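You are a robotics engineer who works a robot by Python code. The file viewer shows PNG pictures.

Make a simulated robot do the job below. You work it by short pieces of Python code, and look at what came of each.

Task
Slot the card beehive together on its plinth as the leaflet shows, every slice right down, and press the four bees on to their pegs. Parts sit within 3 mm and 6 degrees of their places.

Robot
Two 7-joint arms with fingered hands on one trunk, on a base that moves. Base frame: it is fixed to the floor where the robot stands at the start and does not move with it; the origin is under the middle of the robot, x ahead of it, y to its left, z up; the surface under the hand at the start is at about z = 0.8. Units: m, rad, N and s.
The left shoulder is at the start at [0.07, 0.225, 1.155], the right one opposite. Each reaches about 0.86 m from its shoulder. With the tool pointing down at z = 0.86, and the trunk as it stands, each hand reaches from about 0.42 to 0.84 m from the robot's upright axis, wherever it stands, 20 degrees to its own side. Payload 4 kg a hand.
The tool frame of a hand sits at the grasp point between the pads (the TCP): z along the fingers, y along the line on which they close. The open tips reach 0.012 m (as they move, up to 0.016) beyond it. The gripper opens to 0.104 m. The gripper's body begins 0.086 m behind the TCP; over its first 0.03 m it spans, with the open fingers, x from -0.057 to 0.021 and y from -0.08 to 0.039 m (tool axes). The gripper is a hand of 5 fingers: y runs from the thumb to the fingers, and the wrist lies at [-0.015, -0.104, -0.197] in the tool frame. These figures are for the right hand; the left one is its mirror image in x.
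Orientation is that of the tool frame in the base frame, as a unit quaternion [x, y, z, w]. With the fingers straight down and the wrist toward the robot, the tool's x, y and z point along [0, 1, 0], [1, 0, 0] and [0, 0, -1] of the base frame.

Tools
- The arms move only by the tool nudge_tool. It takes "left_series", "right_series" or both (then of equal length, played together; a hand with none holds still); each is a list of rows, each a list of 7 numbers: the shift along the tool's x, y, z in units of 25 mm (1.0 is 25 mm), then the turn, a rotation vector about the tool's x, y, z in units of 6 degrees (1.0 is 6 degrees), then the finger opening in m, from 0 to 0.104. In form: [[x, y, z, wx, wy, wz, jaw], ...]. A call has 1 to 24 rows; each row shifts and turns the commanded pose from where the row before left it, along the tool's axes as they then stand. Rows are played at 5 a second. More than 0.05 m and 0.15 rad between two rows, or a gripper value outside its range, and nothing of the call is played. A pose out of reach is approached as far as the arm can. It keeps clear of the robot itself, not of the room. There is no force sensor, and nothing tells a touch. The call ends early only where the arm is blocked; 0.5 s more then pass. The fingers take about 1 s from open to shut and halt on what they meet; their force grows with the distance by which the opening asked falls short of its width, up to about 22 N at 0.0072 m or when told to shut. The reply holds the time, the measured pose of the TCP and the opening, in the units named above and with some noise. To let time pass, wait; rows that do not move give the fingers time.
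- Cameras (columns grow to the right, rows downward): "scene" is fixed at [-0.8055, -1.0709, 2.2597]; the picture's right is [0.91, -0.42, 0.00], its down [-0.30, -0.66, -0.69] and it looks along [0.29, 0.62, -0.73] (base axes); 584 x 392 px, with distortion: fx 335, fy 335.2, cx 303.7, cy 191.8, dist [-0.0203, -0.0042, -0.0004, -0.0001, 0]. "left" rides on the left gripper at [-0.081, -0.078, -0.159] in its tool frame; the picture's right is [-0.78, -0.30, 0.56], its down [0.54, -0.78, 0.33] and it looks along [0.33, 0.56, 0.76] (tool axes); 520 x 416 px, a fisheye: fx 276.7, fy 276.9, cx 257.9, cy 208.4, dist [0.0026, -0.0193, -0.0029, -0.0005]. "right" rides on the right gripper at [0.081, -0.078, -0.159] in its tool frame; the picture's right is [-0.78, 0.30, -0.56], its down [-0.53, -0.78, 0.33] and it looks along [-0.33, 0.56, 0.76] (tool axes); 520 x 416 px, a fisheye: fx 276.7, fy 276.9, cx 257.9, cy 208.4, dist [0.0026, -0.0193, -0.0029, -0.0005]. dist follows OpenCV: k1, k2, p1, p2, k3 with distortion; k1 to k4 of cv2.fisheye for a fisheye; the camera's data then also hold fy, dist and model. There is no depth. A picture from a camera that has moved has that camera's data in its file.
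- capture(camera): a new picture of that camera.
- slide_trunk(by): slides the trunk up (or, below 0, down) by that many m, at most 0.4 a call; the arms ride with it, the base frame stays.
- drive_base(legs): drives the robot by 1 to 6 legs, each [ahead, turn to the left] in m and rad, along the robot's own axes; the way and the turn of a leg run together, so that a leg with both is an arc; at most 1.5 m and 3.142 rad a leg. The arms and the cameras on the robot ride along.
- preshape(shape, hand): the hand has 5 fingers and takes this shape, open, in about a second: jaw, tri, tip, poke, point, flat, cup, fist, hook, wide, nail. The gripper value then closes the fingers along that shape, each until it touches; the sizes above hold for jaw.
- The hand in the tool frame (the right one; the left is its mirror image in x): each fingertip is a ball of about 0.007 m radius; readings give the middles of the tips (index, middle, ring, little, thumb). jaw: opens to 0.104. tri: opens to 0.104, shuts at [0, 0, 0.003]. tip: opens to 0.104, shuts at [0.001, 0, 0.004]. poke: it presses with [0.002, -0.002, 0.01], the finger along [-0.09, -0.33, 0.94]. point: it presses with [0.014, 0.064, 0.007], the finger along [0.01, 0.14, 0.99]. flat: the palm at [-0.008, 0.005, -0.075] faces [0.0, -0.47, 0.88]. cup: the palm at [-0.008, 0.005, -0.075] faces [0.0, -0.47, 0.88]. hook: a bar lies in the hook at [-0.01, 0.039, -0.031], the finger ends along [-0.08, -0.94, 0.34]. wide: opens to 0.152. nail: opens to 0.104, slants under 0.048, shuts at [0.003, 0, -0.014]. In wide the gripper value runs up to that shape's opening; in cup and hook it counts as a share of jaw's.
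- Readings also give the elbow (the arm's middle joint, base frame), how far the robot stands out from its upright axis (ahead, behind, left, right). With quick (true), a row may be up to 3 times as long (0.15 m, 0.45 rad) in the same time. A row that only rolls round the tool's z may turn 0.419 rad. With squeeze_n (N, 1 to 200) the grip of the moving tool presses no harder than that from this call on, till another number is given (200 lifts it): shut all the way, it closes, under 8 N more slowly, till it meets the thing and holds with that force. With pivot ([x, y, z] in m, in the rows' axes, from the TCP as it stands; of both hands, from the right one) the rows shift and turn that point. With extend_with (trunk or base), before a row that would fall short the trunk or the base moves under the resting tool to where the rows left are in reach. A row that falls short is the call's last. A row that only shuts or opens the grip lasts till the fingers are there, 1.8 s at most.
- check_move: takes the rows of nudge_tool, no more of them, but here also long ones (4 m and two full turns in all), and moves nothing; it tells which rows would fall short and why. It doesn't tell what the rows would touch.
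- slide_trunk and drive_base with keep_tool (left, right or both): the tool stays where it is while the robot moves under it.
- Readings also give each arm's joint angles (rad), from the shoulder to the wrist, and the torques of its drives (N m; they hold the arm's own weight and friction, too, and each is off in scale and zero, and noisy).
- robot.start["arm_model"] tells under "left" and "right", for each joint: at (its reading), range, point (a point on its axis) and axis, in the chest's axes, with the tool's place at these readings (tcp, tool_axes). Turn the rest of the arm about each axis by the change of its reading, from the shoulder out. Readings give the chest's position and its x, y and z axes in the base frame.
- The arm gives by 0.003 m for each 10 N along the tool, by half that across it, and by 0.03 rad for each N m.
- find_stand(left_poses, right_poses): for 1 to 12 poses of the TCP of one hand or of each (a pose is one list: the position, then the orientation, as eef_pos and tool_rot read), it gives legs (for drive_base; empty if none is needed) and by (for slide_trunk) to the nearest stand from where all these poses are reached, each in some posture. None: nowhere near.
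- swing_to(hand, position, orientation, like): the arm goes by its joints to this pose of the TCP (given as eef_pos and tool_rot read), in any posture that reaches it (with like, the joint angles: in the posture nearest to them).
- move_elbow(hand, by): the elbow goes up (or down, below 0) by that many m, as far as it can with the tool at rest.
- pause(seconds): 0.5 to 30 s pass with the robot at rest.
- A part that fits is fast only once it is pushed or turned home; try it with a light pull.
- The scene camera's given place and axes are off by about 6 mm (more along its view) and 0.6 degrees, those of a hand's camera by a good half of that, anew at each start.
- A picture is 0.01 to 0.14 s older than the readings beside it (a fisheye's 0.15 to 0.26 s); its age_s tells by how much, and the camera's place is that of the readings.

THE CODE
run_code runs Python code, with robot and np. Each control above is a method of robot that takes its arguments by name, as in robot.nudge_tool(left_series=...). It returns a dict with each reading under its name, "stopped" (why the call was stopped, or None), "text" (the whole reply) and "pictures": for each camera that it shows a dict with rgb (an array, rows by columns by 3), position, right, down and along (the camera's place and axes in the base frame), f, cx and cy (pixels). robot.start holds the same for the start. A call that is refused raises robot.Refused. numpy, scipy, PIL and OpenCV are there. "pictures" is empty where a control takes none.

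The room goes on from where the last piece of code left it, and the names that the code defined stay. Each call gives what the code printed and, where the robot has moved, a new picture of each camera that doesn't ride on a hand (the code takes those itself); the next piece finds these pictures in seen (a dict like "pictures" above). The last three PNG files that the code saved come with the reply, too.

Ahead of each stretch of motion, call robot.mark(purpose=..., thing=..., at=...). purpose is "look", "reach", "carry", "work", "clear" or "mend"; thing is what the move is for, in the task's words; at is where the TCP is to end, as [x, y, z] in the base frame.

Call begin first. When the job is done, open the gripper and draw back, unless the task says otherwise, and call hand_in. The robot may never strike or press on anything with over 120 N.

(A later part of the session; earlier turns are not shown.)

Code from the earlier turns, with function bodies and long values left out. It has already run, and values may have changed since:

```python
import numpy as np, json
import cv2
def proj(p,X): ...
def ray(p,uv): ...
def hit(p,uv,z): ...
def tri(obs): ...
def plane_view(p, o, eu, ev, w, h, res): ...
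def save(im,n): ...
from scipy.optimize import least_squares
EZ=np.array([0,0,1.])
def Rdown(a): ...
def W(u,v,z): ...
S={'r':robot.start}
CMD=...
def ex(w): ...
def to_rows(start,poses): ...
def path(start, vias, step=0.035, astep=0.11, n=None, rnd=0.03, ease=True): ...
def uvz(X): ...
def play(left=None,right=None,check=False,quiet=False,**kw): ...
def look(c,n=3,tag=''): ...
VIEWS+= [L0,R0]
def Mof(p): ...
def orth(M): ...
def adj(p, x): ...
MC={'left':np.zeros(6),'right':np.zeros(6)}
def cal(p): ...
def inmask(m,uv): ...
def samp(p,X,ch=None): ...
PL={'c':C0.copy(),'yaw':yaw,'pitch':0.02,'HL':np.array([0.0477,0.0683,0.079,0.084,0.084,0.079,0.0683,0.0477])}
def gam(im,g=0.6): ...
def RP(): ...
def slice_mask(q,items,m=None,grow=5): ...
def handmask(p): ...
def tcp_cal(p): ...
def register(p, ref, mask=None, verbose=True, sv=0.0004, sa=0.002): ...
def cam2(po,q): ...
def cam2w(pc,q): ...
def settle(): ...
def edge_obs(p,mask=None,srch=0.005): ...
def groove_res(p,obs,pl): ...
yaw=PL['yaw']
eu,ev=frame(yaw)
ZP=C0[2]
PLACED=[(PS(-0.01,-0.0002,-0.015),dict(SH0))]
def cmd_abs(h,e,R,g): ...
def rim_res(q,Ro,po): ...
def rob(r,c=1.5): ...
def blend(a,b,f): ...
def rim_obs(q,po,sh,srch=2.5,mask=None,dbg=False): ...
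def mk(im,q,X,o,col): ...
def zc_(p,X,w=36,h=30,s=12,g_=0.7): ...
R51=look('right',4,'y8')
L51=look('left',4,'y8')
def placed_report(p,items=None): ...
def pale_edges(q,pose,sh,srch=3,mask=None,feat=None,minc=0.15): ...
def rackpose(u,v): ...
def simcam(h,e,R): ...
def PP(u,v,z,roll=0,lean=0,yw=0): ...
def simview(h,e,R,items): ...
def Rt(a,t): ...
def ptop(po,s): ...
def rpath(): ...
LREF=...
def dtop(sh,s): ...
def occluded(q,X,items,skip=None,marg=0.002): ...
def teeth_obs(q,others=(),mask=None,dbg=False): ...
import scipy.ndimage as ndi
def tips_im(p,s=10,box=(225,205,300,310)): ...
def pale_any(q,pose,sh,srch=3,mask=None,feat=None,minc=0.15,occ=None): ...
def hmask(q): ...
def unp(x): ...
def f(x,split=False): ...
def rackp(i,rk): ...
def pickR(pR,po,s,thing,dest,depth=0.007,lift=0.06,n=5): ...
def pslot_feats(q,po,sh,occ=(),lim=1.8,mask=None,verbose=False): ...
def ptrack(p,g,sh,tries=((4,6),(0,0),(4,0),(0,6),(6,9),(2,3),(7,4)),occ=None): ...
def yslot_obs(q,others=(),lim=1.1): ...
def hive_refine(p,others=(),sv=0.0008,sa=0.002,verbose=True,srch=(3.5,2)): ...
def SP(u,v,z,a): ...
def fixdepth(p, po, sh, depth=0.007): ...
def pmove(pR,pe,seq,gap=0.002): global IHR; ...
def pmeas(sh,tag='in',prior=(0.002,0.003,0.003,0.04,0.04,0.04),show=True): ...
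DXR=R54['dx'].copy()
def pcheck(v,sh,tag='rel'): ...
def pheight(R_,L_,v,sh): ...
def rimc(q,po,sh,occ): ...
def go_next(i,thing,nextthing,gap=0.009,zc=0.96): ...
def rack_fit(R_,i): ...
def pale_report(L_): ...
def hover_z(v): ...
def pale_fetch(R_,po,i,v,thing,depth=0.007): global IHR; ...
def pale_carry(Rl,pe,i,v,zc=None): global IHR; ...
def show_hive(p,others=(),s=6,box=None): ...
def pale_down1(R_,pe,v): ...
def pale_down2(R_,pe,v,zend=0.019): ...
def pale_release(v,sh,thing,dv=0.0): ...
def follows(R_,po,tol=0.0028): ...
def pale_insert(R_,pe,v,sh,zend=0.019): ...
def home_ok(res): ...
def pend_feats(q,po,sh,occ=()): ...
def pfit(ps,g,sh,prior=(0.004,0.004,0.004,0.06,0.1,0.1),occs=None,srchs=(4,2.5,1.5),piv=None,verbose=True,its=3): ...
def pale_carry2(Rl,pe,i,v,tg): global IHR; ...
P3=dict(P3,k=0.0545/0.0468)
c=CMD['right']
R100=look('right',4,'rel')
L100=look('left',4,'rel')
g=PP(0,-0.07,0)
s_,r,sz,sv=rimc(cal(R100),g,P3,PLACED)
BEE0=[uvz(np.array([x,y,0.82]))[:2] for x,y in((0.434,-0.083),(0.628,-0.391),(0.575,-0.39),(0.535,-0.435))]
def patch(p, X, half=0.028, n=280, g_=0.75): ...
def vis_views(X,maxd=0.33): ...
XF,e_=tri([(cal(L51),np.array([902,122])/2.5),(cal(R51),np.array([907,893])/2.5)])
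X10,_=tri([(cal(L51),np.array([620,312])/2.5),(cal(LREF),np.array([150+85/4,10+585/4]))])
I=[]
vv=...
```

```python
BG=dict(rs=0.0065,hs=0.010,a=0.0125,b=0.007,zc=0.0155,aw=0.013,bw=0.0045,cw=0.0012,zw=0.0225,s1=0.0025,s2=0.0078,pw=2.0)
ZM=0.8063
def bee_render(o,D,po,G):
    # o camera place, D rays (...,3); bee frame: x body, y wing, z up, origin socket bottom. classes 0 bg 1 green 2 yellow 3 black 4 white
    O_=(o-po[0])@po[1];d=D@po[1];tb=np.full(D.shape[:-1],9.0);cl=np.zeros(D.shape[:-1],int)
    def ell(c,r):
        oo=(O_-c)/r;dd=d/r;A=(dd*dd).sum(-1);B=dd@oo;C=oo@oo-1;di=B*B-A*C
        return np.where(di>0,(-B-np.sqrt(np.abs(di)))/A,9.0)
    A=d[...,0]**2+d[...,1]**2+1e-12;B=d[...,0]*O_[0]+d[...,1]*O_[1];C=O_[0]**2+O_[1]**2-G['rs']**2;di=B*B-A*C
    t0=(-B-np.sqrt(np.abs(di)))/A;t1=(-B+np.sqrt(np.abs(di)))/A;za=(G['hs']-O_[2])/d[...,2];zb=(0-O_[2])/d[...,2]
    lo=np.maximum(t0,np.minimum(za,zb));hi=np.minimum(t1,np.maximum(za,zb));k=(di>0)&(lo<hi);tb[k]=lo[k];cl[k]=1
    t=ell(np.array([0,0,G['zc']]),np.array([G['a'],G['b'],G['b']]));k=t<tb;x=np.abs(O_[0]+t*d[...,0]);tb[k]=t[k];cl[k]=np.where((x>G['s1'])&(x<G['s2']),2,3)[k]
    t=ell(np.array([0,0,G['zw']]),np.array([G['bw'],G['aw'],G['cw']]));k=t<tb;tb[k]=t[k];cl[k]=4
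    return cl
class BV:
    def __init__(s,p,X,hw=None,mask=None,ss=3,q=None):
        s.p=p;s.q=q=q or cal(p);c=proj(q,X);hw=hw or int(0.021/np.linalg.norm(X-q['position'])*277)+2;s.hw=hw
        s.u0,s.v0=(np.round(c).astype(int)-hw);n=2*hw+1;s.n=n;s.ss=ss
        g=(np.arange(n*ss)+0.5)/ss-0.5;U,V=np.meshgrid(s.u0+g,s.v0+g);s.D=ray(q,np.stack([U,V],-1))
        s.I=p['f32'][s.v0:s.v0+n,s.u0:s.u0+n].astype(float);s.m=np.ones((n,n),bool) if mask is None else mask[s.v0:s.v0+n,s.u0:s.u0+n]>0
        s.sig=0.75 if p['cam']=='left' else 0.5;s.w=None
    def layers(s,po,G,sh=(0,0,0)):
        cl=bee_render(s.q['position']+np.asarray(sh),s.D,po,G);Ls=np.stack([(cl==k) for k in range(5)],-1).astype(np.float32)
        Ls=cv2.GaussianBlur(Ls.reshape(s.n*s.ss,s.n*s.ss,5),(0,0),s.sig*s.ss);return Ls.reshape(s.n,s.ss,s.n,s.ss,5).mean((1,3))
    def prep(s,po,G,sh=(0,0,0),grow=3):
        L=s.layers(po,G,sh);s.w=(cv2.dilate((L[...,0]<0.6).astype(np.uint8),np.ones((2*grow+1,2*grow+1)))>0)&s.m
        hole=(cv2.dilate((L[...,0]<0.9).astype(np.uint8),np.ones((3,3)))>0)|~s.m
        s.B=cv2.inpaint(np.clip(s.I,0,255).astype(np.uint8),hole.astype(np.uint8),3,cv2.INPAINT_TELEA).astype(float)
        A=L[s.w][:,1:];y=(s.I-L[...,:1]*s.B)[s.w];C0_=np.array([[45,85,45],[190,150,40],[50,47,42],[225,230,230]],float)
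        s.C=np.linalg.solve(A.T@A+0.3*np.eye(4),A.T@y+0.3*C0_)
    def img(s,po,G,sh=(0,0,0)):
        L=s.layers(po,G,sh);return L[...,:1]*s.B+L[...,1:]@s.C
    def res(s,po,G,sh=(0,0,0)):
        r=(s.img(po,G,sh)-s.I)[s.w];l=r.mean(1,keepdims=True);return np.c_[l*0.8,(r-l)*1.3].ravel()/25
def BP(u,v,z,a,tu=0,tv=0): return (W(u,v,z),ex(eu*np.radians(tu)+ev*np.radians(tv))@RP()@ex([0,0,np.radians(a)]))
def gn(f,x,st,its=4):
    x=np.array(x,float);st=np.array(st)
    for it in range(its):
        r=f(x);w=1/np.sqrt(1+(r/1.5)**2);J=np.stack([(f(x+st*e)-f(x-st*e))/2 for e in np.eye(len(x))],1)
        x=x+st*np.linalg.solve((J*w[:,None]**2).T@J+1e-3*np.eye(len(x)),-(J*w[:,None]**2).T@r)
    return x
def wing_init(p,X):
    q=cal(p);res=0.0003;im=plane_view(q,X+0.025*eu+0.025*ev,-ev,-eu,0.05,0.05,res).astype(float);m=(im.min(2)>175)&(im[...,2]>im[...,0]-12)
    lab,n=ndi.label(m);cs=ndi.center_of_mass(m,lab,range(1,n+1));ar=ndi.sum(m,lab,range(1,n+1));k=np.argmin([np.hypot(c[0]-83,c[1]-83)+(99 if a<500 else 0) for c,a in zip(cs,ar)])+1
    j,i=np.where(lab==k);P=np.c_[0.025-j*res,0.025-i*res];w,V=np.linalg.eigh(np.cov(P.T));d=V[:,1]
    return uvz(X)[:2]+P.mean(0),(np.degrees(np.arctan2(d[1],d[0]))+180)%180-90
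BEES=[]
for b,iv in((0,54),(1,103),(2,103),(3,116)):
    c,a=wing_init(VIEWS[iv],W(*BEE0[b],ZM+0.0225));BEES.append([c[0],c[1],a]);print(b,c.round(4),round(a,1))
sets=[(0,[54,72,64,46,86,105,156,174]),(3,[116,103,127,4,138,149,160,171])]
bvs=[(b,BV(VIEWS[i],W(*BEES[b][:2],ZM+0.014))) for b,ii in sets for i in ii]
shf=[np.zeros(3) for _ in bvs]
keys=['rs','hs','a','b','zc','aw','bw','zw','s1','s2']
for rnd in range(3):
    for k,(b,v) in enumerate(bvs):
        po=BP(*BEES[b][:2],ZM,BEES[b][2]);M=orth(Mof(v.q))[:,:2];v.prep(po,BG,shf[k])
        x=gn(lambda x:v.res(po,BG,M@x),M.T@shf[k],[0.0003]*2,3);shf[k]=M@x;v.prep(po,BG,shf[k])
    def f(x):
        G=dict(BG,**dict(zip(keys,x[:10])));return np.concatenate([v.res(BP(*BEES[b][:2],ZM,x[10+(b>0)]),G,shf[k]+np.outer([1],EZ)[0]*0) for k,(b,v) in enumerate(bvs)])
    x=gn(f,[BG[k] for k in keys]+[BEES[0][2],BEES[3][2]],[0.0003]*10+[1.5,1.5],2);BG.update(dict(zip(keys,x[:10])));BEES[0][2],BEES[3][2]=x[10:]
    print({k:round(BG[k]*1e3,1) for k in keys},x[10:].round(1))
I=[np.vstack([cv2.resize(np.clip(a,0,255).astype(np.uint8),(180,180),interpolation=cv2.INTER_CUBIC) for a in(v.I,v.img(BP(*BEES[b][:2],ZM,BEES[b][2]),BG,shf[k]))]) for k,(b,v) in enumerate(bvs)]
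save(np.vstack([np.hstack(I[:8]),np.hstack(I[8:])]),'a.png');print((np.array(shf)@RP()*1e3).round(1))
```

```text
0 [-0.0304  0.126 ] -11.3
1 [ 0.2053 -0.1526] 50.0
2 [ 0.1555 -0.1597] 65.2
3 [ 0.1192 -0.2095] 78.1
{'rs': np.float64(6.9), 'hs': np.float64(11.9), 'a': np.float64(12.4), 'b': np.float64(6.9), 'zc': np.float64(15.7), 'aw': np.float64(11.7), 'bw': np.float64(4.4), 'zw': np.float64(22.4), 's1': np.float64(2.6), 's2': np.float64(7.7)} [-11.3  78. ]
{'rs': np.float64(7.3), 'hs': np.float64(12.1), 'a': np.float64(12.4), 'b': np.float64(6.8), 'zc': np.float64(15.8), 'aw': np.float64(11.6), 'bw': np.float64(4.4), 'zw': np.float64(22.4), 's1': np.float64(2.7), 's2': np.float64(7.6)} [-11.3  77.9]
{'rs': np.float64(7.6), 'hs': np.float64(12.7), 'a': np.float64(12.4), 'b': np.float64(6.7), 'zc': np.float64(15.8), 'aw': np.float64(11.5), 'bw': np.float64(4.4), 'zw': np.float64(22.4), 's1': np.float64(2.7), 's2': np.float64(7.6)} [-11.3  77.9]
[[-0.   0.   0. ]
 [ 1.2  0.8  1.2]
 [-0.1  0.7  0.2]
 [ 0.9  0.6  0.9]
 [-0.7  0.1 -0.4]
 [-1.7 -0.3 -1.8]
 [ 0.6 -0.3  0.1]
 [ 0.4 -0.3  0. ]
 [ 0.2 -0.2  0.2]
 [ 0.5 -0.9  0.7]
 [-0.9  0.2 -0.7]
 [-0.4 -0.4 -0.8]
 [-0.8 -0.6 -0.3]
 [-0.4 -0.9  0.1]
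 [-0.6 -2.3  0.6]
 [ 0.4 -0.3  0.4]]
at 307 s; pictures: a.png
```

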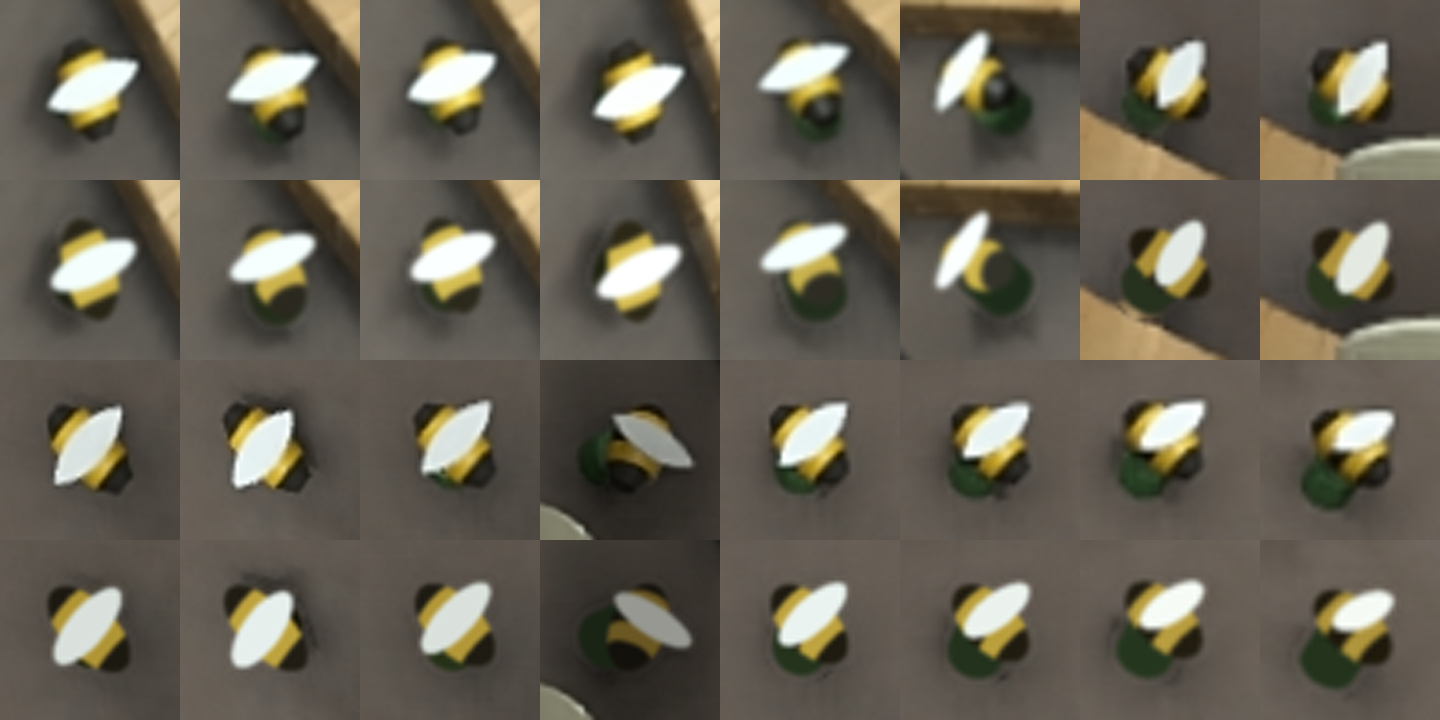

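```python
def bee_render(o,D,po,G):
    O_=(o-po[0])@po[1];d=D@po[1];tb=np.full(D.shape[:-1],9.0);cl=np.zeros(D.shape[:-1],int)
    def ell(c,r):
        oo=(O_-c)/r;dd=d/r;A=(dd*dd).sum(-1);B=dd@oo;C=oo@oo-1;di=B*B-A*C
        return np.where(di>0,(-B-np.sqrt(np.abs(di)))/A,9.0)
    A=d[...,0]**2+d[...,1]**2+1e-12;B=d[...,0]*O_[0]+d[...,1]*O_[1];C=O_[0]**2+O_[1]**2-G['rs']**2;di=B*B-A*C
    t0=(-B-np.sqrt(np.abs(di)))/A;t1=(-B+np.sqrt(np.abs(di)))/A;za=(G['hs']-O_[2])/d[...,2];zb=(0-O_[2])/d[...,2]
    lo=np.maximum(t0,np.minimum(za,zb));hi=np.minimum(t1,np.maximum(za,zb));k=(di>0)&(lo<hi);tb[k]=lo[k];cl[k]=1
    t=ell(np.array([0,0,G['zc']]),np.array([G['a'],G['b'],G['b']]));k=t<tb;x=np.abs(O_[0]+t*d[...,0]);tb[k]=t[k];cl[k]=np.where((x>G['s1'])&(x<G['s2']),2,3)[k]
    for dz in(-0.0005,0.0005):
        t=(G['zw']+dz-O_[2])/d[...,2];x=O_[0]+t*d[...,0];y=O_[1]+t*d[...,1];k=(np.abs(x)<G['bw']*(1-(y/G['aw'])**2));cl[k&(t<tb+0.002)]=4
    return cl
def _res(s,po,G,sh=(0,0,0)):
    L=s.layers(po,G,sh);r=(L[...,:1]*s.B+L[...,1:]@s.C-s.I)[s.w];b=s.B[s.w];b=b/np.linalg.norm(b,axis=1,keepdims=True)
    l=(r*b).sum(1,keepdims=True);wl=np.where(s.I[s.w][:,1:2]>s.B[s.w][:,1:2]+15,0.45,0.14)
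    return np.c_[l*wl,(r-l*b)*1.8].ravel()/20
BV.res=_res
BG.update(rs=0.0065,hs=0.0095,aw=0.013,bw=0.0047,a=0.0124,b=0.007)
keys=['rs','hs','a','b','zc','aw','bw','zw','s1','s2']
for rnd in range(2):
    for k,(b,v) in enumerate(bvs):
        po=BP(*BEES[b][:2],ZM,BEES[b][2]);M=orth(Mof(v.q))[:,:2];v.prep(po,BG,shf[k])
        x=gn(lambda x:v.res(po,BG,M@x),M.T@shf[k],[0.0003]*2,3);shf[k]=M@x;v.prep(po,BG,shf[k])
    def f(x):
        G=dict(BG,**dict(zip(keys,x[:10])));return np.concatenate([v.res(BP(*BEES[b][:2],ZM,x[10+(b>0)]),G,shf[k]) for k,(b,v) in enumerate(bvs)])
    x=gn(f,[BG[k] for k in keys]+[BEES[0][2],BEES[3][2]],[0.0003]*10+[1.5,1.5],2);BG.update(dict(zip(keys,x[:10])));BEES[0][2],BEES[3][2]=x[10:]
    print({k:round(float(BG[k]*1e3),1) for k in keys},x[10:].round(1))
I=[np.vstack([cv2.resize(np.clip(a,0,255).astype(np.uint8),(180,180),interpolation=cv2.INTER_CUBIC) for a in(v.I,v.img(BP(*BEES[b][:2],ZM,BEES[b][2]),BG,shf[k]))]) for k,(b,v) in enumerate(bvs)]
save(np.vstack([np.hstack(I[:8]),np.hstack(I[8:])]),'a.png')
def peg_uv(q,X,half=0.008):
    d=X-q['position'];D=np.linalg.norm(d);d/=D;r=np.cross(d,EZ);r/=np.linalg.norm(r);dn=np.cross(d,r);g=np.arange(-half,half+1e-9,0.0002)
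    P=X+g[None,:,None]*r+g[:,None,None]*dn;C=samp(q,P)[...,:2].mean(-1);B=np.median(np.r_[C[:6].ravel(),C[-6:].ravel(),C[:,:6].ravel(),C[:,-6:].ravel()])
    w=B-C;m=w.max()
    if m<0.18*B or np.r_[C[:4].ravel(),C[-4:].ravel(),C[:,:4].ravel(),C[:,-4:].ravel()].std()>0.06*B: return None
    lab,n=ndi.label(w>0.4*m);k=np.argmax(ndi.sum(w,lab,range(1,n+1)))+1;mk=ndi.binary_fill_holes(lab==k);j,i=np.where(mk)
    xc=(g[i.min()]+g[i.max()])/4+g[i].mean()/2;col=np.abs(g[i]-xc)<0.0008;yb=g[j[col].max()]
    wd=g[i.max()]-g[i.min()];se=-d[2]
    return proj(q,X+xc*r+(yb-wd/2*se)*dn),wd,(yb-g[j.min()])
PEG={}
for su,sv_ in((-1,-1),(1,-1),(1,1),(-1,1)):
    X=W(0.0885*su,0.0885*sv_,ZP+0.003);rows=[]
    for i,p in enumerate(VIEWS):
        q=cal(p)
        if 'dx' not in p or p['tag'] in('pre','lift') and p['cam']=='right' or np.linalg.norm(X-q['position'])>0.4: continue
        uv=proj(q,X)
        if not(14<uv[0]<506 and 14<uv[1]<402) or (X-q['position'])@q['along']<0.1 or not hmask(q)[int(uv[1]),int(uv[0])]: continue
        o=peg_uv(q,X)
        if o is None or not 0.0035<o[1]<0.007: continue
        rows.append((p['cam']=='right',*uvz(hit(q,o[0],ZP))[:2],o[1],-(X-q['position'])[2]/np.linalg.norm(X-q['position'])))
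    rows=np.array(rows,float)
    for c_ in(0,1):
        a=rows[rows[:,0]==c_]
        if len(a): print(su,sv_,'LR'[c_],len(a),(np.median(a[:,1:4],0)*1e3).round(2),(a[:,1:3].std(0)*1e3).round(2),a[:,4].mean().round(2))
```

```text
{'rs': 6.9, 'hs': 11.1, 'a': 12.2, 'b': 6.9, 'zc': 15.8, 'aw': 12.8, 'bw': 4.6, 'zw': 22.4, 's1': 2.8, 's2': 7.7} [-11.2  77.7]
{'rs': 7.1, 'hs': 10.3, 'a': 12.2, 'b': 6.8, 'zc': 15.8, 'aw': 12.8, 'bw': 4.5, 'zw': 22.4, 's1': 2.8, 's2': 7.8} [-11.2  77.7]
-1 -1 L 23 [-88.03 -87.88   5.  ] [0.63 0.2 ] 0.98
-1 -1 R 81 [-88.13 -87.43   4.8 ] [0.42 0.54] 0.8
1 -1 L 25 [ 88.72 -87.84   5.  ] [0.78 0.23] 0.83
1 -1 R 48 [ 88.83 -88.03   5.2 ] [0.22 0.29] 0.74
1 1 L 1 [89.19 87.46  5.4 ] [0. 0.] 1.0
-1 1 L 43 [-87.88  87.99   4.8 ] [0.08 0.17] 0.73
-1 1 R 24 [-88.06  88.51   4.8 ] [0.17 0.23] 0.84
at 307 s; pictures: a.png
```

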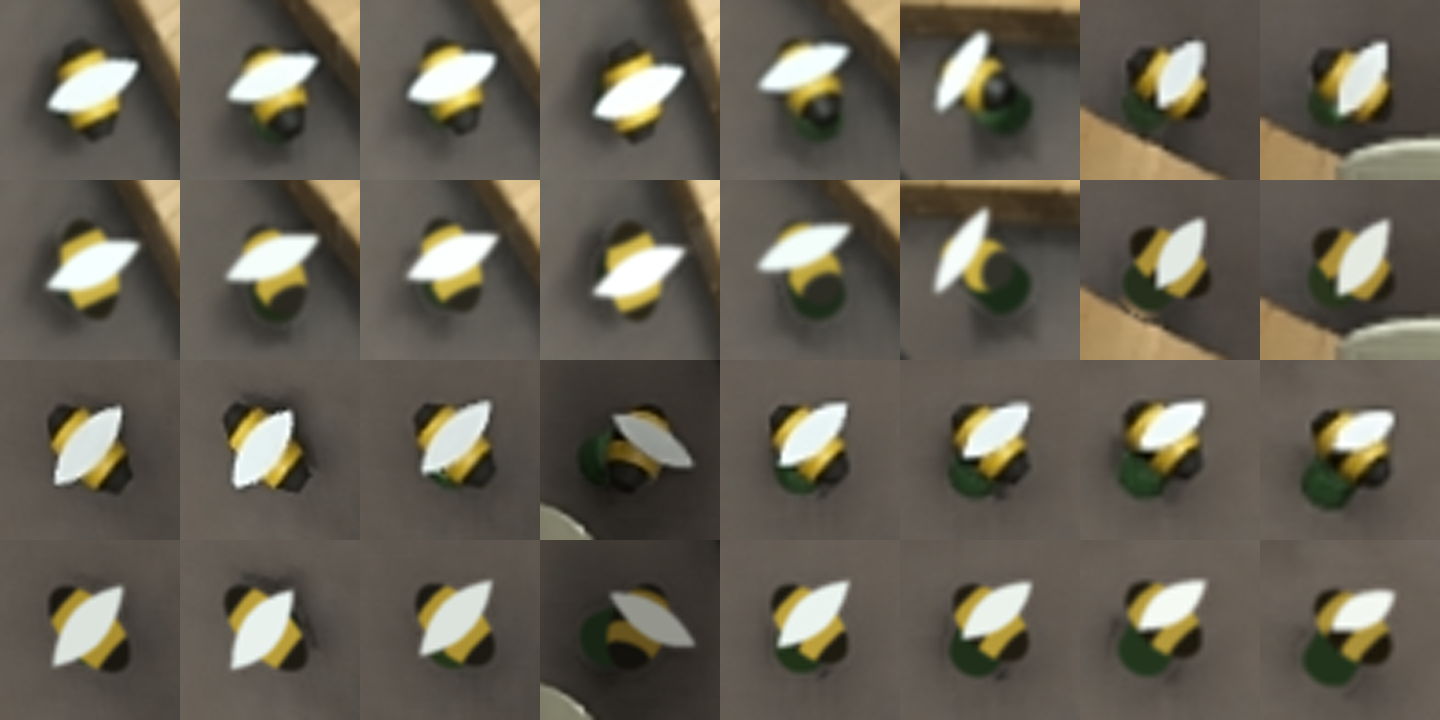

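```python
BG.update(rs=0.0067,hs=0.010)
PEG={(-1,-1):(-0.08805,-0.0878),(1,-1):(0.0887,-0.0879),(1,1):(0.0887,0.088),(-1,1):(-0.08795,0.0882)}
PC={'right':np.array([0.001,-0.001,0.003]),'left':np.array([0.0,-0.0015,0.003])}
def Rbee(a,tilt,h='right'): return Rdown(yaw+np.radians(a))@ex([0,np.radians(-tilt if h=='right' else tilt),0])
def tcp_for(po,R,h='right',dz=0): return po[0]+po[1][:,2]*BG['zc']-R@PC[h]+dz*EZ
b3=BP(*BEES[3][:2],ZM,BEES[3][2]);Rg=Rbee(BEES[3][2],16);Rp=Rbee(90,16)
c=CMD['right']
ps=path(c,[cmd_abs('right',W(0.012,-0.105,0.917),blend((c[0],c[1]),(c[0],Rg),0.2)[1],0.012),cmd_abs('right',W(0.1,-0.195,0.885),Rg,0.038),cmd_abs('right',tcp_for(b3,Rg,dz=0.022),Rg,0.04)],rnd=0.025,step=0.032)
pg=BP(*PEG[(-1,-1)],ZP,90)
ext=[cmd_abs('right',e_,R_,0.03) for e_,R_ in((tcp_for(b3,Rg),Rg),(tcp_for(b3,Rg,dz=0.04),Rg),(tcp_for(pg,Rp,dz=0.04)-0.05*ev,Rp),(tcp_for(pg,Rp,dz=0.02),Rp),(tcp_for(pg,Rp,dz=-0.005),Rp))]
r=robot.check_move(right_series=to_rows(c,ps+ext));print(len(ps),r['text'][:500])
if 'every row' in r['text']:
    robot.mark(purpose='reach',thing='first bee',at=tcp_for(b3,Rg).tolist())
    play(right=ps);settle()
    R101=look('right',5,'bee');print(S['r']['right_fingertips'],S['r']['right_elbow'])
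    save(cv2.resize(R101['rgb'],None,fx=2,fy=2,interpolation=cv2.INTER_CUBIC),'a.png');save(tips_im(R101,8,(205,185,305,330)),'b.png')
```

```text
9 every row is in reach
right fingertips at the last pose, as now bent (base frame): [[0.349, -0.274, 0.835], [0.341, -0.288, 0.887], [0.355, -0.293, 0.9], [0.363, -0.295, 0.909], [0.346, -0.297, 0.836]]
right t 309.1 uvz [ 121.1 -208.5  845.8] err mm [ 1.6  0.4 -2. ] deg [-0.03  0.18 -0.26] gap 0.0395 q [ 0.59  1.22 -0.64  1.47  1.82 -1.04 -1.36] chest z 1.156
[[0.0, 0.0252, 0.0046], [-0.0071, -0.0046, -0.0474], [-0.0247, -0.0071, -0.0561], [-0.0359, -0.0079, -0.0625], [-0.0006, -0.0261, 0.0036]] [0.1515, -0.5335, 1.0621]
at 310 s; pictures: scene, a.png, b.png
```

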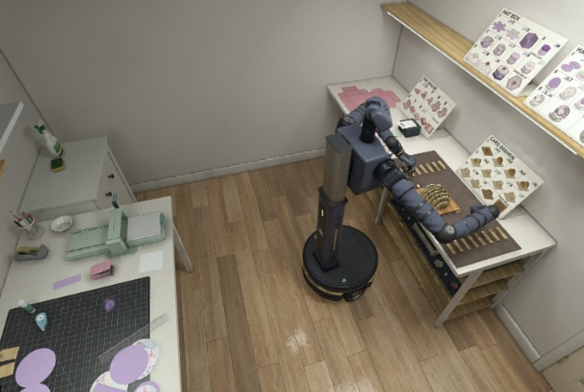

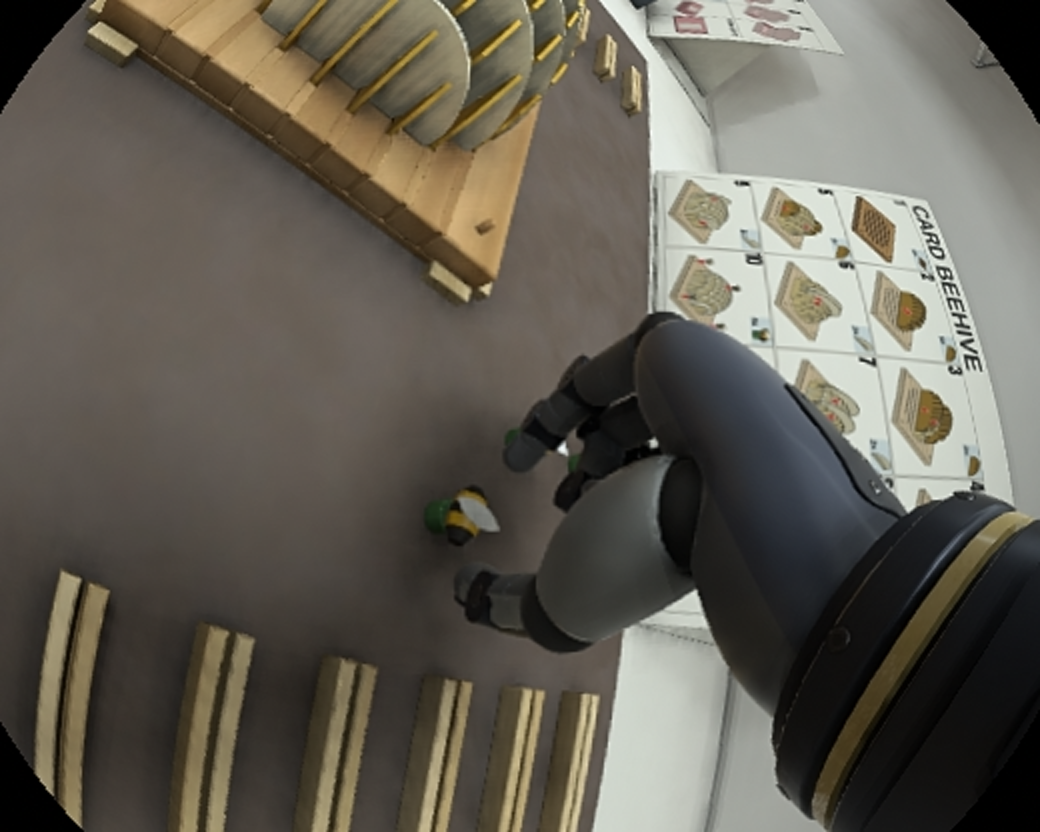

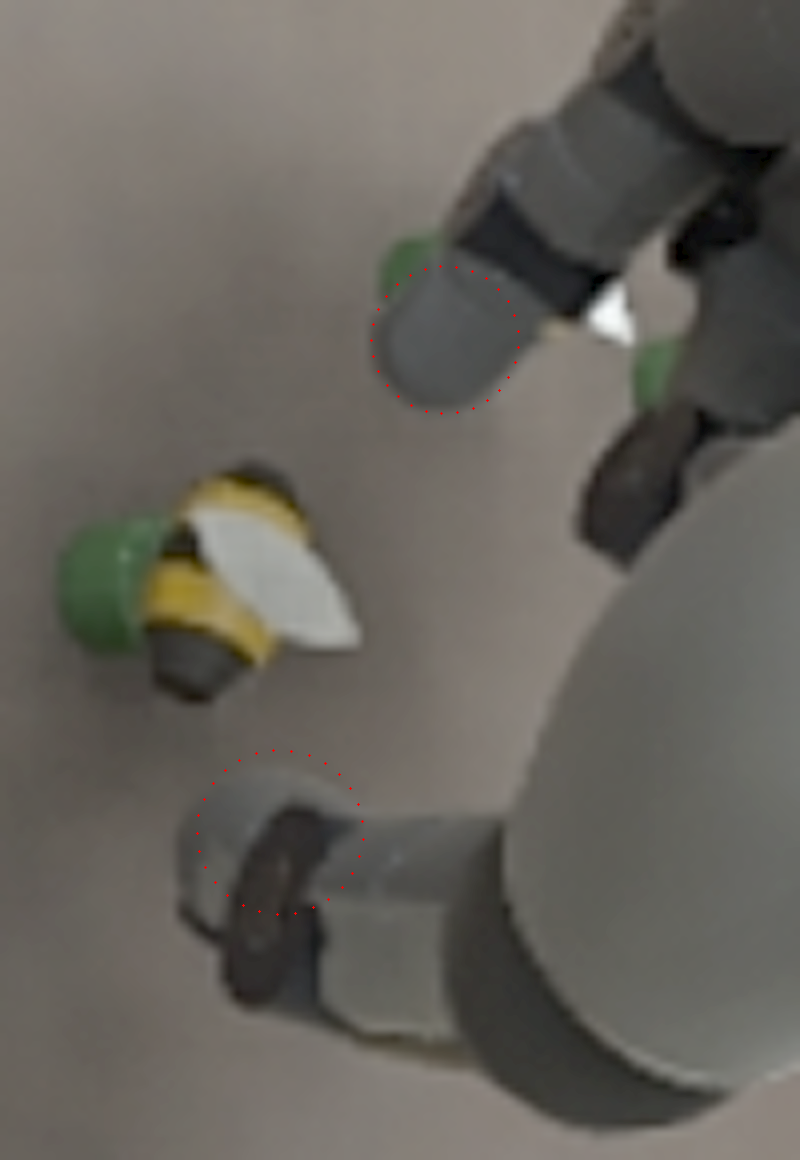

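```python
def fingermask(p):
    # pixels not covered by this hand's thumb and index
    q=cal(p);e,R=tcp_cal(p);h=p['cam'];m=np.ones((416,520),np.uint8);ft=np.array(p['read'][h+'_fingertips']);sx=1 if h=='right' else -1
    def blob(P,r):
        for a,b in zip(P,P[1:]):
            for t in np.linspace(0,1,8):
                X=e+R@(a+(b-a)*t);c=proj(q,X);cv2.circle(m,tuple(np.round(c*16).astype(int).tolist()),int(16*r*277/np.linalg.norm(X-q['position'])),0,-1,8,4)
    th=ft[4]+[0.0014*sx,-0.0012,0];ix=ft[0]+[0.0003*sx,0,0]
    blob([th,th+[0.001*sx,-0.009,-0.02],th+[0,-0.02,-0.05]],0.0088);blob([ix,ix+[0.002*sx,0.009,-0.012],ix+[0.004*sx,0.02,-0.035]],0.008)
    return m
def bee_fit(ps,g,sig=(0.003,0.003,0.0001,3,3,8),piv=None,masks=None,verbose=True,its=3):
    # free: shift u,v,z of the body centre, turn about u,v,z (deg)
    piv=BG['zc'] if piv is None else piv;c0=g[0]+g[1][:,2]*piv;sig=np.array(sig,float)
    def un(x):
        R=ex(RP()@np.radians(x[3:]))@g[1];return c0+RP()@x[:3]-R[:,2]*piv,R
    vs=[BV(p,g[0]+g[1][:,2]*0.013,mask=(masks[i] if masks else fingermask(p))) for i,p in enumerate(ps)];x=np.zeros(6)
    for it in range(its):
        for v in vs: v.prep(un(x),BG,grow=4 if it==0 else 3)
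        x=gn(lambda x:np.concatenate([v.res(un(x),BG) for v in vs]+[2.5*x/sig]),x,[0.0004,0.0004,min(sig[2],0.0004)]+[1.5]*3,3)
    po=un(x)
    if verbose: print('bee',bstr(po),'moved',(x[:3]*1e3).round(1),x[3:].round(1),[round(float(np.sqrt((v.res(po,BG)**2).mean())),2) for v in vs])
    bee_fit.im=np.hstack([np.vstack([gam(cv2.resize(np.clip(a,0,255).astype(np.uint8),(400,400),interpolation=cv2.INTER_CUBIC),0.75) for a in(v.I,np.where(v.m[...,None],v.img(po,BG),v.I*0.5))]) for v in vs])
    return po
def bstr(po):
    z=po[1][:,2]@RP();a=np.degrees(np.arctan2(po[1][:,0]@ev,po[1][:,0]@eu))
    return f"foot {(uvz(po[0])*1e3-[0,0,ZP*1e3]).round(2)} axis {a:.1f} lean(u,v) {np.degrees(z[:2]).round(1)}"
def inpinch(p,po):
    e,R=tcp_cal(p);ft=np.array(p['read'][p['cam']+'_fingertips']);mid=(ft[0]+ft[4])/2+(np.array([0.0008,-0.0005,0]) if p['cam']=='right' else np.array([0,-0.0011,0]))
    d=R.T@(po[0]+po[1][:,2]*BG['zc']-e)-mid;return d,R@d
R101['dx']=DXR.copy();hive_refine(R101,sv=0.0015,sa=0.002,srch=(2.5,2));q=cal(R101)
o=peg_uv(q,W(*PEG[(1,-1)],ZP+0.003));print('peg',uvz(hit(q,o[0],ZP)) if o else None)
po101=bee_fit([R101],b3,sig=(0.004,0.004,0.0001,0.3,0.3,5));d,dw=inpinch(R101,po101);print(d*1e3,dw@RP()*1e3,uvz(tcp_cal(R101)[0]))
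save(bee_fit.im,'a.png');save(show_hive(R101,s=5,box=(100,0,310,160)),'b.png')
```

```text
hive right [-0.88 -1.62 -0.7 ] [ 0.033  0.033 -0.042] [(5, 0.05), (63, 0.18), (1, 0.42), (1, 0.32)] slots []
peg None
bee foot [ 119.95 -206.79  -20.03] axis 76.9 lean(u,v) [ 0.1 -0. ] moved [0.7 2.7 0. ] [ 0.   0.1 -0.8] [0.23]
[ 3.70361936  1.71602894 19.37814237] [  2.09487407   1.25817318 -19.65203441] [ 0.11746448 -0.20698984  0.84588342]
at 310 s; pictures: a.png, b.png
```

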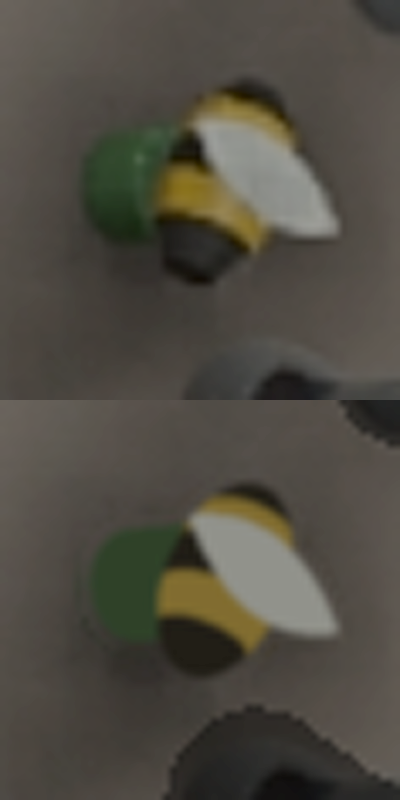

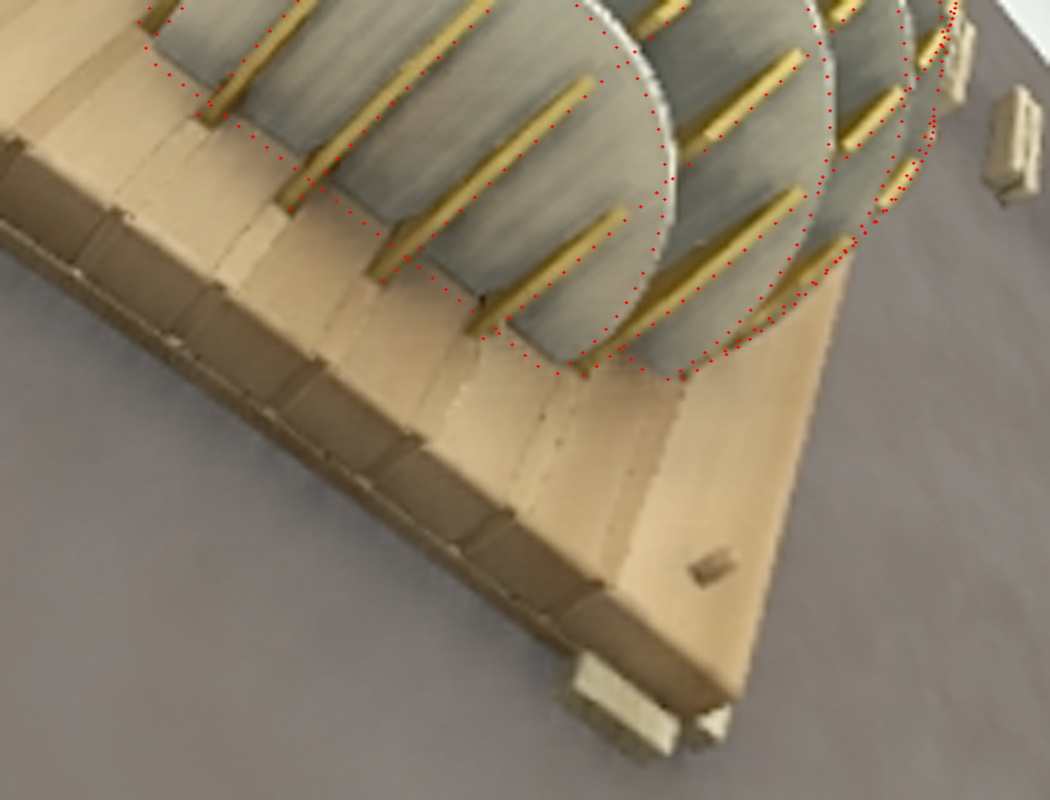

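```python
def near_edges(q,mask):
    out=[];d=uvz(q['position']);ts=np.arange(-0.007,0.00701,0.00025)
    for j in range(4):
        a,b=(eu,ev) if j<2 else (ev,eu);sg=1 if j%2 else -1
        if sg*d[0 if j<2 else 1]<0.1052+0.03: continue
        for t in np.linspace(-0.092,0.092,12):
            X=W(0,0,ZP)+(PL['ED'][j]+sg*ts)[:,None,None]*a+(t+np.linspace(-0.005,0.005,11))[None,:,None]*b
            if not inmask(mask,proj(q,X)).all(): continue
            g=samp(q,X)[...,0].mean(1)
            if g[:8].mean()-g[-12:-4].mean()<25: continue
            dg=g[:-4]-g[4:];k=dg.argmax();w=np.clip(dg-0.4*dg[k],0,None);w[:max(0,k-10)]=0;w[k+11:]=0
            te=(w*ts[2:-2]).sum()/w.sum();out.append(('edge',j,0,proj(q,W(0,0,ZP)+(PL['ED'][j]+sg*te)*a+t*b)))
    return out
def peg_uv(q,X,half=0.009):
    d=X-q['position'];D=np.linalg.norm(d);d/=D;r=np.cross(d,EZ);r/=np.linalg.norm(r);dn=np.cross(d,r);g=np.arange(-half,half+1e-9,0.0002);gx=g[np.abs(g)<0.0062]
    P=X+gx[None,:,None]*r+g[:,None,None]*dn;I=samp(q,P);C=I[...,:2].mean(-1);B=np.minimum(C[:,:5].mean(1),C[:,-5:].mean(1))[:,None]
    w=(B-C)*(np.minimum((I[:,:5,0]-I[:,:5,2]).mean(1),(I[:,-5:,0]-I[:,-5:,2]).mean(1))>25)[:,None];m=w.max()
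    if m<0.15*np.median(B): return None
    lab,n=ndi.label(w>0.4*m);k=np.argmax(ndi.sum(w,lab,range(1,n+1)))+1;mk=ndi.binary_fill_holes(lab==k);j,i=np.where(mk)
    xc=(gx[i.min()]+gx[i.max()])/4+gx[i].mean()/2;col=np.abs(gx[i]-xc)<0.0008
    if not col.any(): return None
    yb=g[j[col].max()];wd=gx[i.max()]-gx[i.min()];se=-d[2]
    if not 0.0035<wd<0.0066 or j.max()>=len(g)-2: return None
    return proj(q,X+xc*r+(yb-0.0025*se)*dn),wd,(yb-g[j.min()])
FREEPEG=set(PEG)
def grow(sh): return dict(sh,w=sh['w']+0.0003,k=(sh['k']*sh['w']+0.0009)/(sh['w']+0.0003),n=None)
def full_refine(p,sv=0.002,sa=0.002,verbose=True,srch=(3,2),extra_mask=None,x0=None):
    x0=p.get('dx',np.zeros(6)).copy() if x0 is None else x0;p['dx']=x0.copy()
    for it,sr in enumerate(srch):
        q=cal(p);hm=handmask(q)&fingermask(p);RO_=[]
        if extra_mask is not None: hm=hm&extra_mask
        for j,(po,sh) in enumerate(PLACED):
            Ro=rim_obs(q,po,sh if sh['kind']=='Y' else grow(sh),sr,hm);X=po[0]+Ro[:,0:1]*po[1][:,1]+Ro[:,1:2]*po[1][:,2]
            RO_.append(Ro[~occluded(q,X+0.0015*(X-W(0,0,ZP))/0.085,PLACED,j,0.0)] if len(Ro) else Ro)
        m=slice_mask(q,PLACED,hm,grow=2);go=edge_obs(q,m);gn_=near_edges(q,m);pg=[]
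        for k in FREEPEG:
            X=W(*PEG[k],ZP+0.003);uv=proj(q,X)
            if (X-q['position'])@q['along']>0.05 and 12<uv[0]<508 and 12<uv[1]<404 and m[int(uv[1])-5:int(uv[1])+6,int(uv[0])-5:int(uv[0])+6].all():
                o=peg_uv(q,X)
                if o: pg.append((W(*PEG[k],ZP),o[0]))
        def f(x,split=False):
            q=adj(p,MC[p['cam']]+x);R=[(x-x0)[:3]/sv,(x-x0)[3:]/sa]+[rob(groove_res(q,g_,PL)*w_) if g_ else np.zeros(0) for g_,w_ in((go,1),(gn_,0.6))]
            for kd in 'YP': R.append(np.concatenate([rob(rim_res(q,Ro,it_[0])/0.9) for Ro,it_ in zip(RO_,PLACED) if it_[1]['kind']==kd]))
            R.append(rob(np.concatenate([proj(q,X)-uv for X,uv in pg])/0.25) if pg else np.zeros(0))
            return R if split else np.concatenate(R)
        so=least_squares(f,p['dx'],x_scale=0.001);p['dx']=so.x
    if verbose: print('  full',p['cam'],(so.x[:3]*1e3).round(2),np.degrees(so.x[3:]).round(3),[(len(r),round(float(np.abs(r).mean()),2)) if len(r) else 0 for r in f(so.x,True)[2:]],'tcp',(uvz(tcp_cal(p)[0])*1e3).round(1),'peg px',[(proj(cal(p),X)-uv).round(2).tolist() for X,uv in pg])
for p in (R100,L100):
    old=uvz(tcp_cal(p)[0]);pp=dict(p);full_refine(pp);print((old*1e3).round(1))
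DX0=np.array([-0.002,-0.0014,0.0008,0.0007,0.0014,0.0])
full_refine(R101,x0=DX0)
po101=bee_fit([R101],b3,sig=(0.004,0.004,0.0001,0.3,0.3,5));d,dw=inpinch(R101,po101);print(d*1e3,dw@RP()*1e3,uvz(tcp_cal(R101)[0]))
save(show_hive(R101,s=5,box=(100,0,310,160)),'b.png')
```

```text
full right [-3.05 -0.66  0.36] [0.133 0.086 0.009] [(9, 0.19), (12, 0.24), (101, 0.17), (307, 0.26), (4, 0.69)] tcp [ -1.6 -72.4 914.1] peg px [[-0.09, 0.43], [-0.07, -0.21]]
[ -1.7 -72.8 914.6]
  full left [ 0.58 -0.09 -1.58] [-0.135 -0.017  0.223] [(2, 0.41), (18, 0.41), (78, 0.38), (338, 0.22), (4, 1.31)] tcp [-81.8 185.2 886.5] peg px [[0.4, 0.32], [0.36, 0.54]]
[-81.8 185.1 886.5]
  full right [-2.2  -1.   -0.86] [-0.026  0.207  0.036] [(5, 0.54), (11, 0.35), (67, 0.15), (8, 0.59), (2, 1.52)] tcp [ 117.2 -207.9  845.3] peg px [[-0.68, 0.37]]
bee foot [ 119.2  -207.91  -20.03] axis 76.9 lean(u,v) [ 0.1 -0. ] moved [-0.   1.6  0. ] [ 0.   0.1 -0.8] [0.23]
[ 3.98360975  1.39745712 18.67866305] [  1.62111711   1.07417383 -19.05079044] [ 0.1171864  -0.20792001  0.84528205]
at 310 s; pictures: b.png
```

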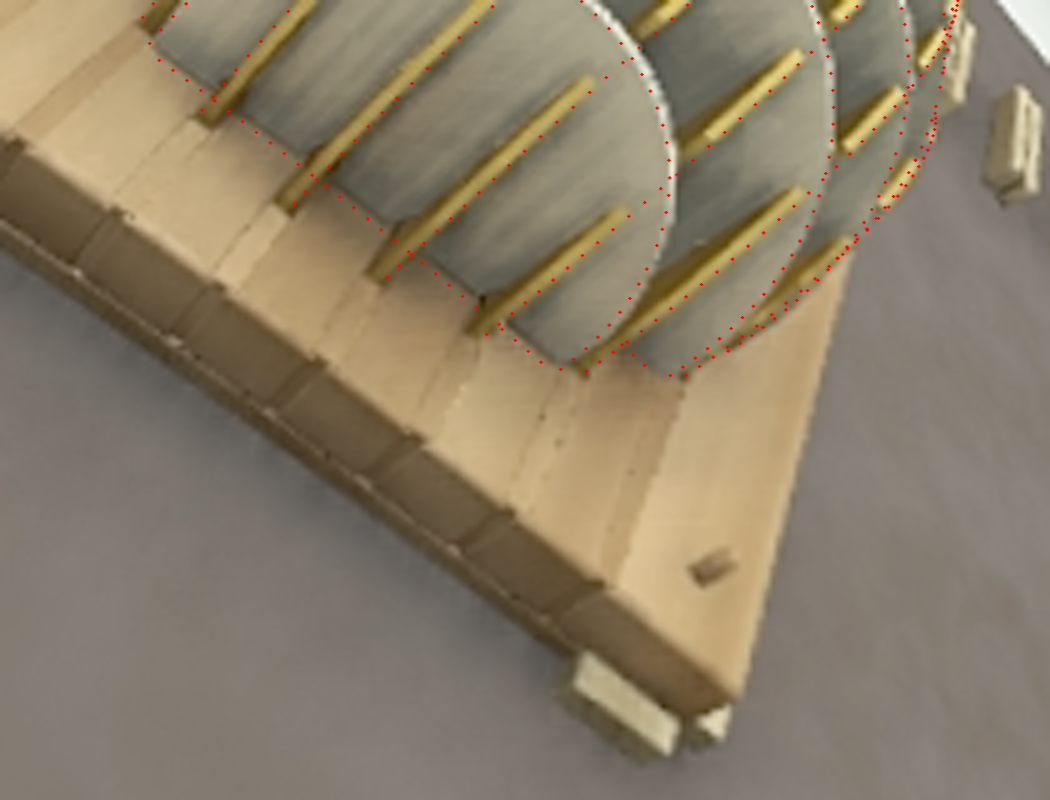

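```python
def bee_descend(h,p,po,gap=0.035):
    d,dw=inpinch(p,po);c=CMD[h];e,R=tcp_cal(p)
    a=np.degrees(np.arctan2(np.cross(R[:,1],po[1][:,0])[2],R[:,1]@po[1][:,0]));a=(a+90)%180-90;Rn=ex(EZ*np.radians(a))@c[1]
    ps=[(c[0]+dw*[fx,fx,fz],blend((c[0],c[1]),(c[0],Rn),fx)[1],g_) for fx,fz,g_ in((0.6,0.2,0.038),(1,0.55,gap+0.001),(1,0.88,gap),(1,1,gap))]
    play(**{h:ps});settle();p2=look(h,5,'bee');p2['dx']=p['dx'].copy();full_refine(p2,x0=DX0 if h=='right' else np.zeros(6))
    po2=bee_fit([p2],po,sig=(0.003,0.003,0.0001,0.3,0.3,3));d,dw=inpinch(p2,po2);print('in pinch',(d*1e3).round(1),(dw@RP()*1e3).round(1),'turn',round(a,1),S['r'][h+'_fingertips'][0],S['r'][h+'_fingertips'][4])
    save(bee_fit.im,'a.png');save(tips_im(p2,9,(210,200,300,315)),'b.png');return p2,po2
R102,po102=bee_descend('right',R101,po101)
```

```text
right t 310.8 uvz [ 121.9 -208.4  827.3] err mm [ 0.6 -0.5 -1.4] deg [-0.02  0.18  0.13] gap 0.0365 q [ 0.57  1.2  -0.64  1.44  1.81 -1.02 -1.39] chest z 1.156
  full right [-3.37 -1.25 -0.81] [0.013 0.058 0.024] [(5, 0.18), (7, 0.2), (43, 0.15), 0, (2, 1.62)] tcp [ 119.5 -207.1  826.3] peg px [[-0.65, 0.48]]
bee foot [ 119.48 -208.03  -20.04] axis 78.0 lean(u,v) [ 0.3 -0.1] moved [ 0.3 -0.1 -0. ] [0.  0.1 1.1] [0.23]
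in pinch [ 0.1 -0.3 -0. ] [-0.2 -0.3 -0. ] turn -0.4 [0.0002, 0.0251, 0.0043] [-0.0003, -0.0252, 0.0039]
at 311 s; pictures: scene, a.png, b.png
```

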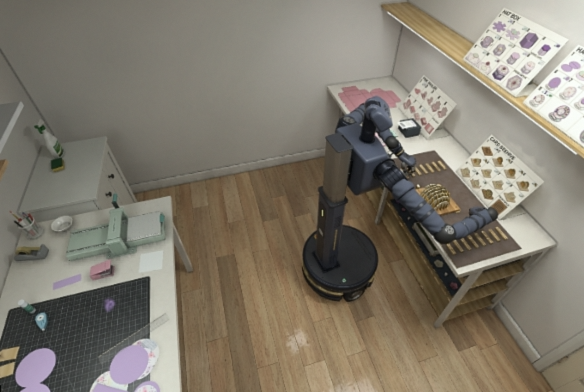

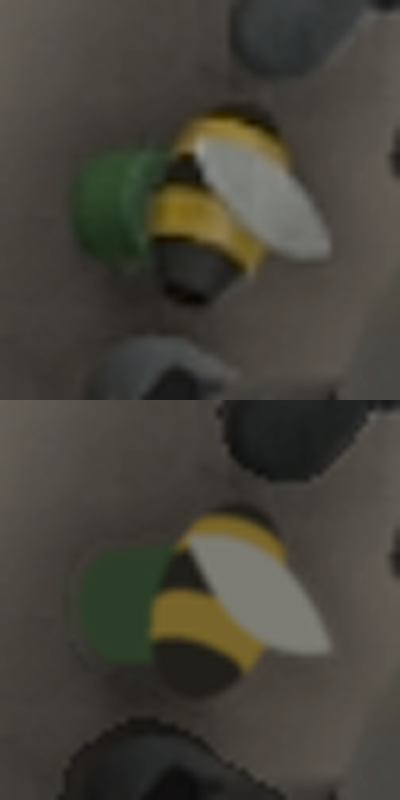

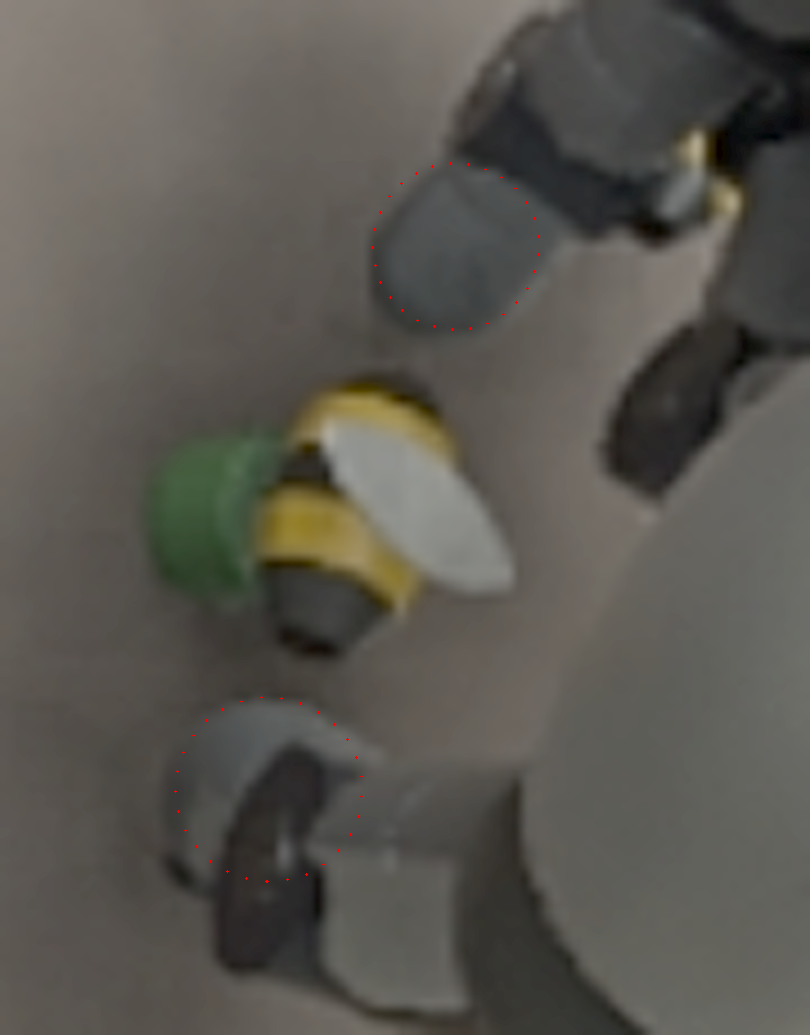

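```python
def bee_pick(h,p,po,thing,dest,sq=6,lift=0.02,R_=None):
    c=CMD[h];r=play(**{h:[(c[0],c[1],0.0)]},squeeze_n=sq,quiet=True);print(r[h+'_fingertips'][0],r[h+'_fingertips'][4],r[h+'_finger_gap'])
    robot.mark(purpose='carry',thing=thing,at=dest.tolist())
    c=CMD[h];play(**{h:path(c,[(c[0]+lift*EZ,c[1],0.0)],n=3)});settle()
    p2=look(h,5,'beelift');full_refine(p2,x0=DX0 if h=='right' else np.zeros(6))
    ih=cam2(po,cal(p));g=cam2w(ih,cal(p2));print('pred',bstr(g))
    po2=bee_fit([p2],g,sig=(0.0015,0.0015,0.0007,8,8,8));d,dw=inpinch(p2,po2);print('in pinch',(d*1e3).round(1),S['r'][h+'_fingertips'][0],S['r'][h+'_fingertips'][4],S['r'][h+'_finger_gap'])
    save(bee_fit.im,'a.png');save(tips_im(p2,9,(210,200,300,315)),'b.png');return p2,po2
R103,po103=bee_pick('right',R102,po102,'first bee',tcp_for(pg,Rp))
```

```text
[-0.0001, 0.0166, 0.0039] [-0.0002, -0.0175, 0.0026] 0.0179
right t 313.9 uvz [ 120.7 -208.2  845.9] err mm [-0.5 -0.2 -2.8] deg [-0.02  0.18  0.13] gap 0.0196 q [ 0.59  1.22 -0.63  1.46  1.81 -1.05 -1.36] chest z 1.156
  full right [-2.09 -2.09  0.29] [-0.027  0.218  0.04 ] [(5, 0.57), (11, 0.34), (66, 0.14), (9, 0.59), (2, 0.82)] tcp [ 118.9 -206.8  845.7] peg px [[-0.26, 0.18]]
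pred foot [ 118.95 -207.73   -0.69] axis 77.9 lean(u,v) [ 0.2 -0. ]
bee foot [ 117.43 -208.03   -0.64] axis 78.8 lean(u,v) [2.8 2.8] moved [-0.8  0.5  0. ] [-2.8  2.7  0.9] [0.27]
in pinch [1.1 0.2 0.6] [-0.0003, 0.0169, 0.0039] [-0.0002, -0.0175, 0.0026] 0.019
at 314 s; pictures: scene, a.png, b.png
```

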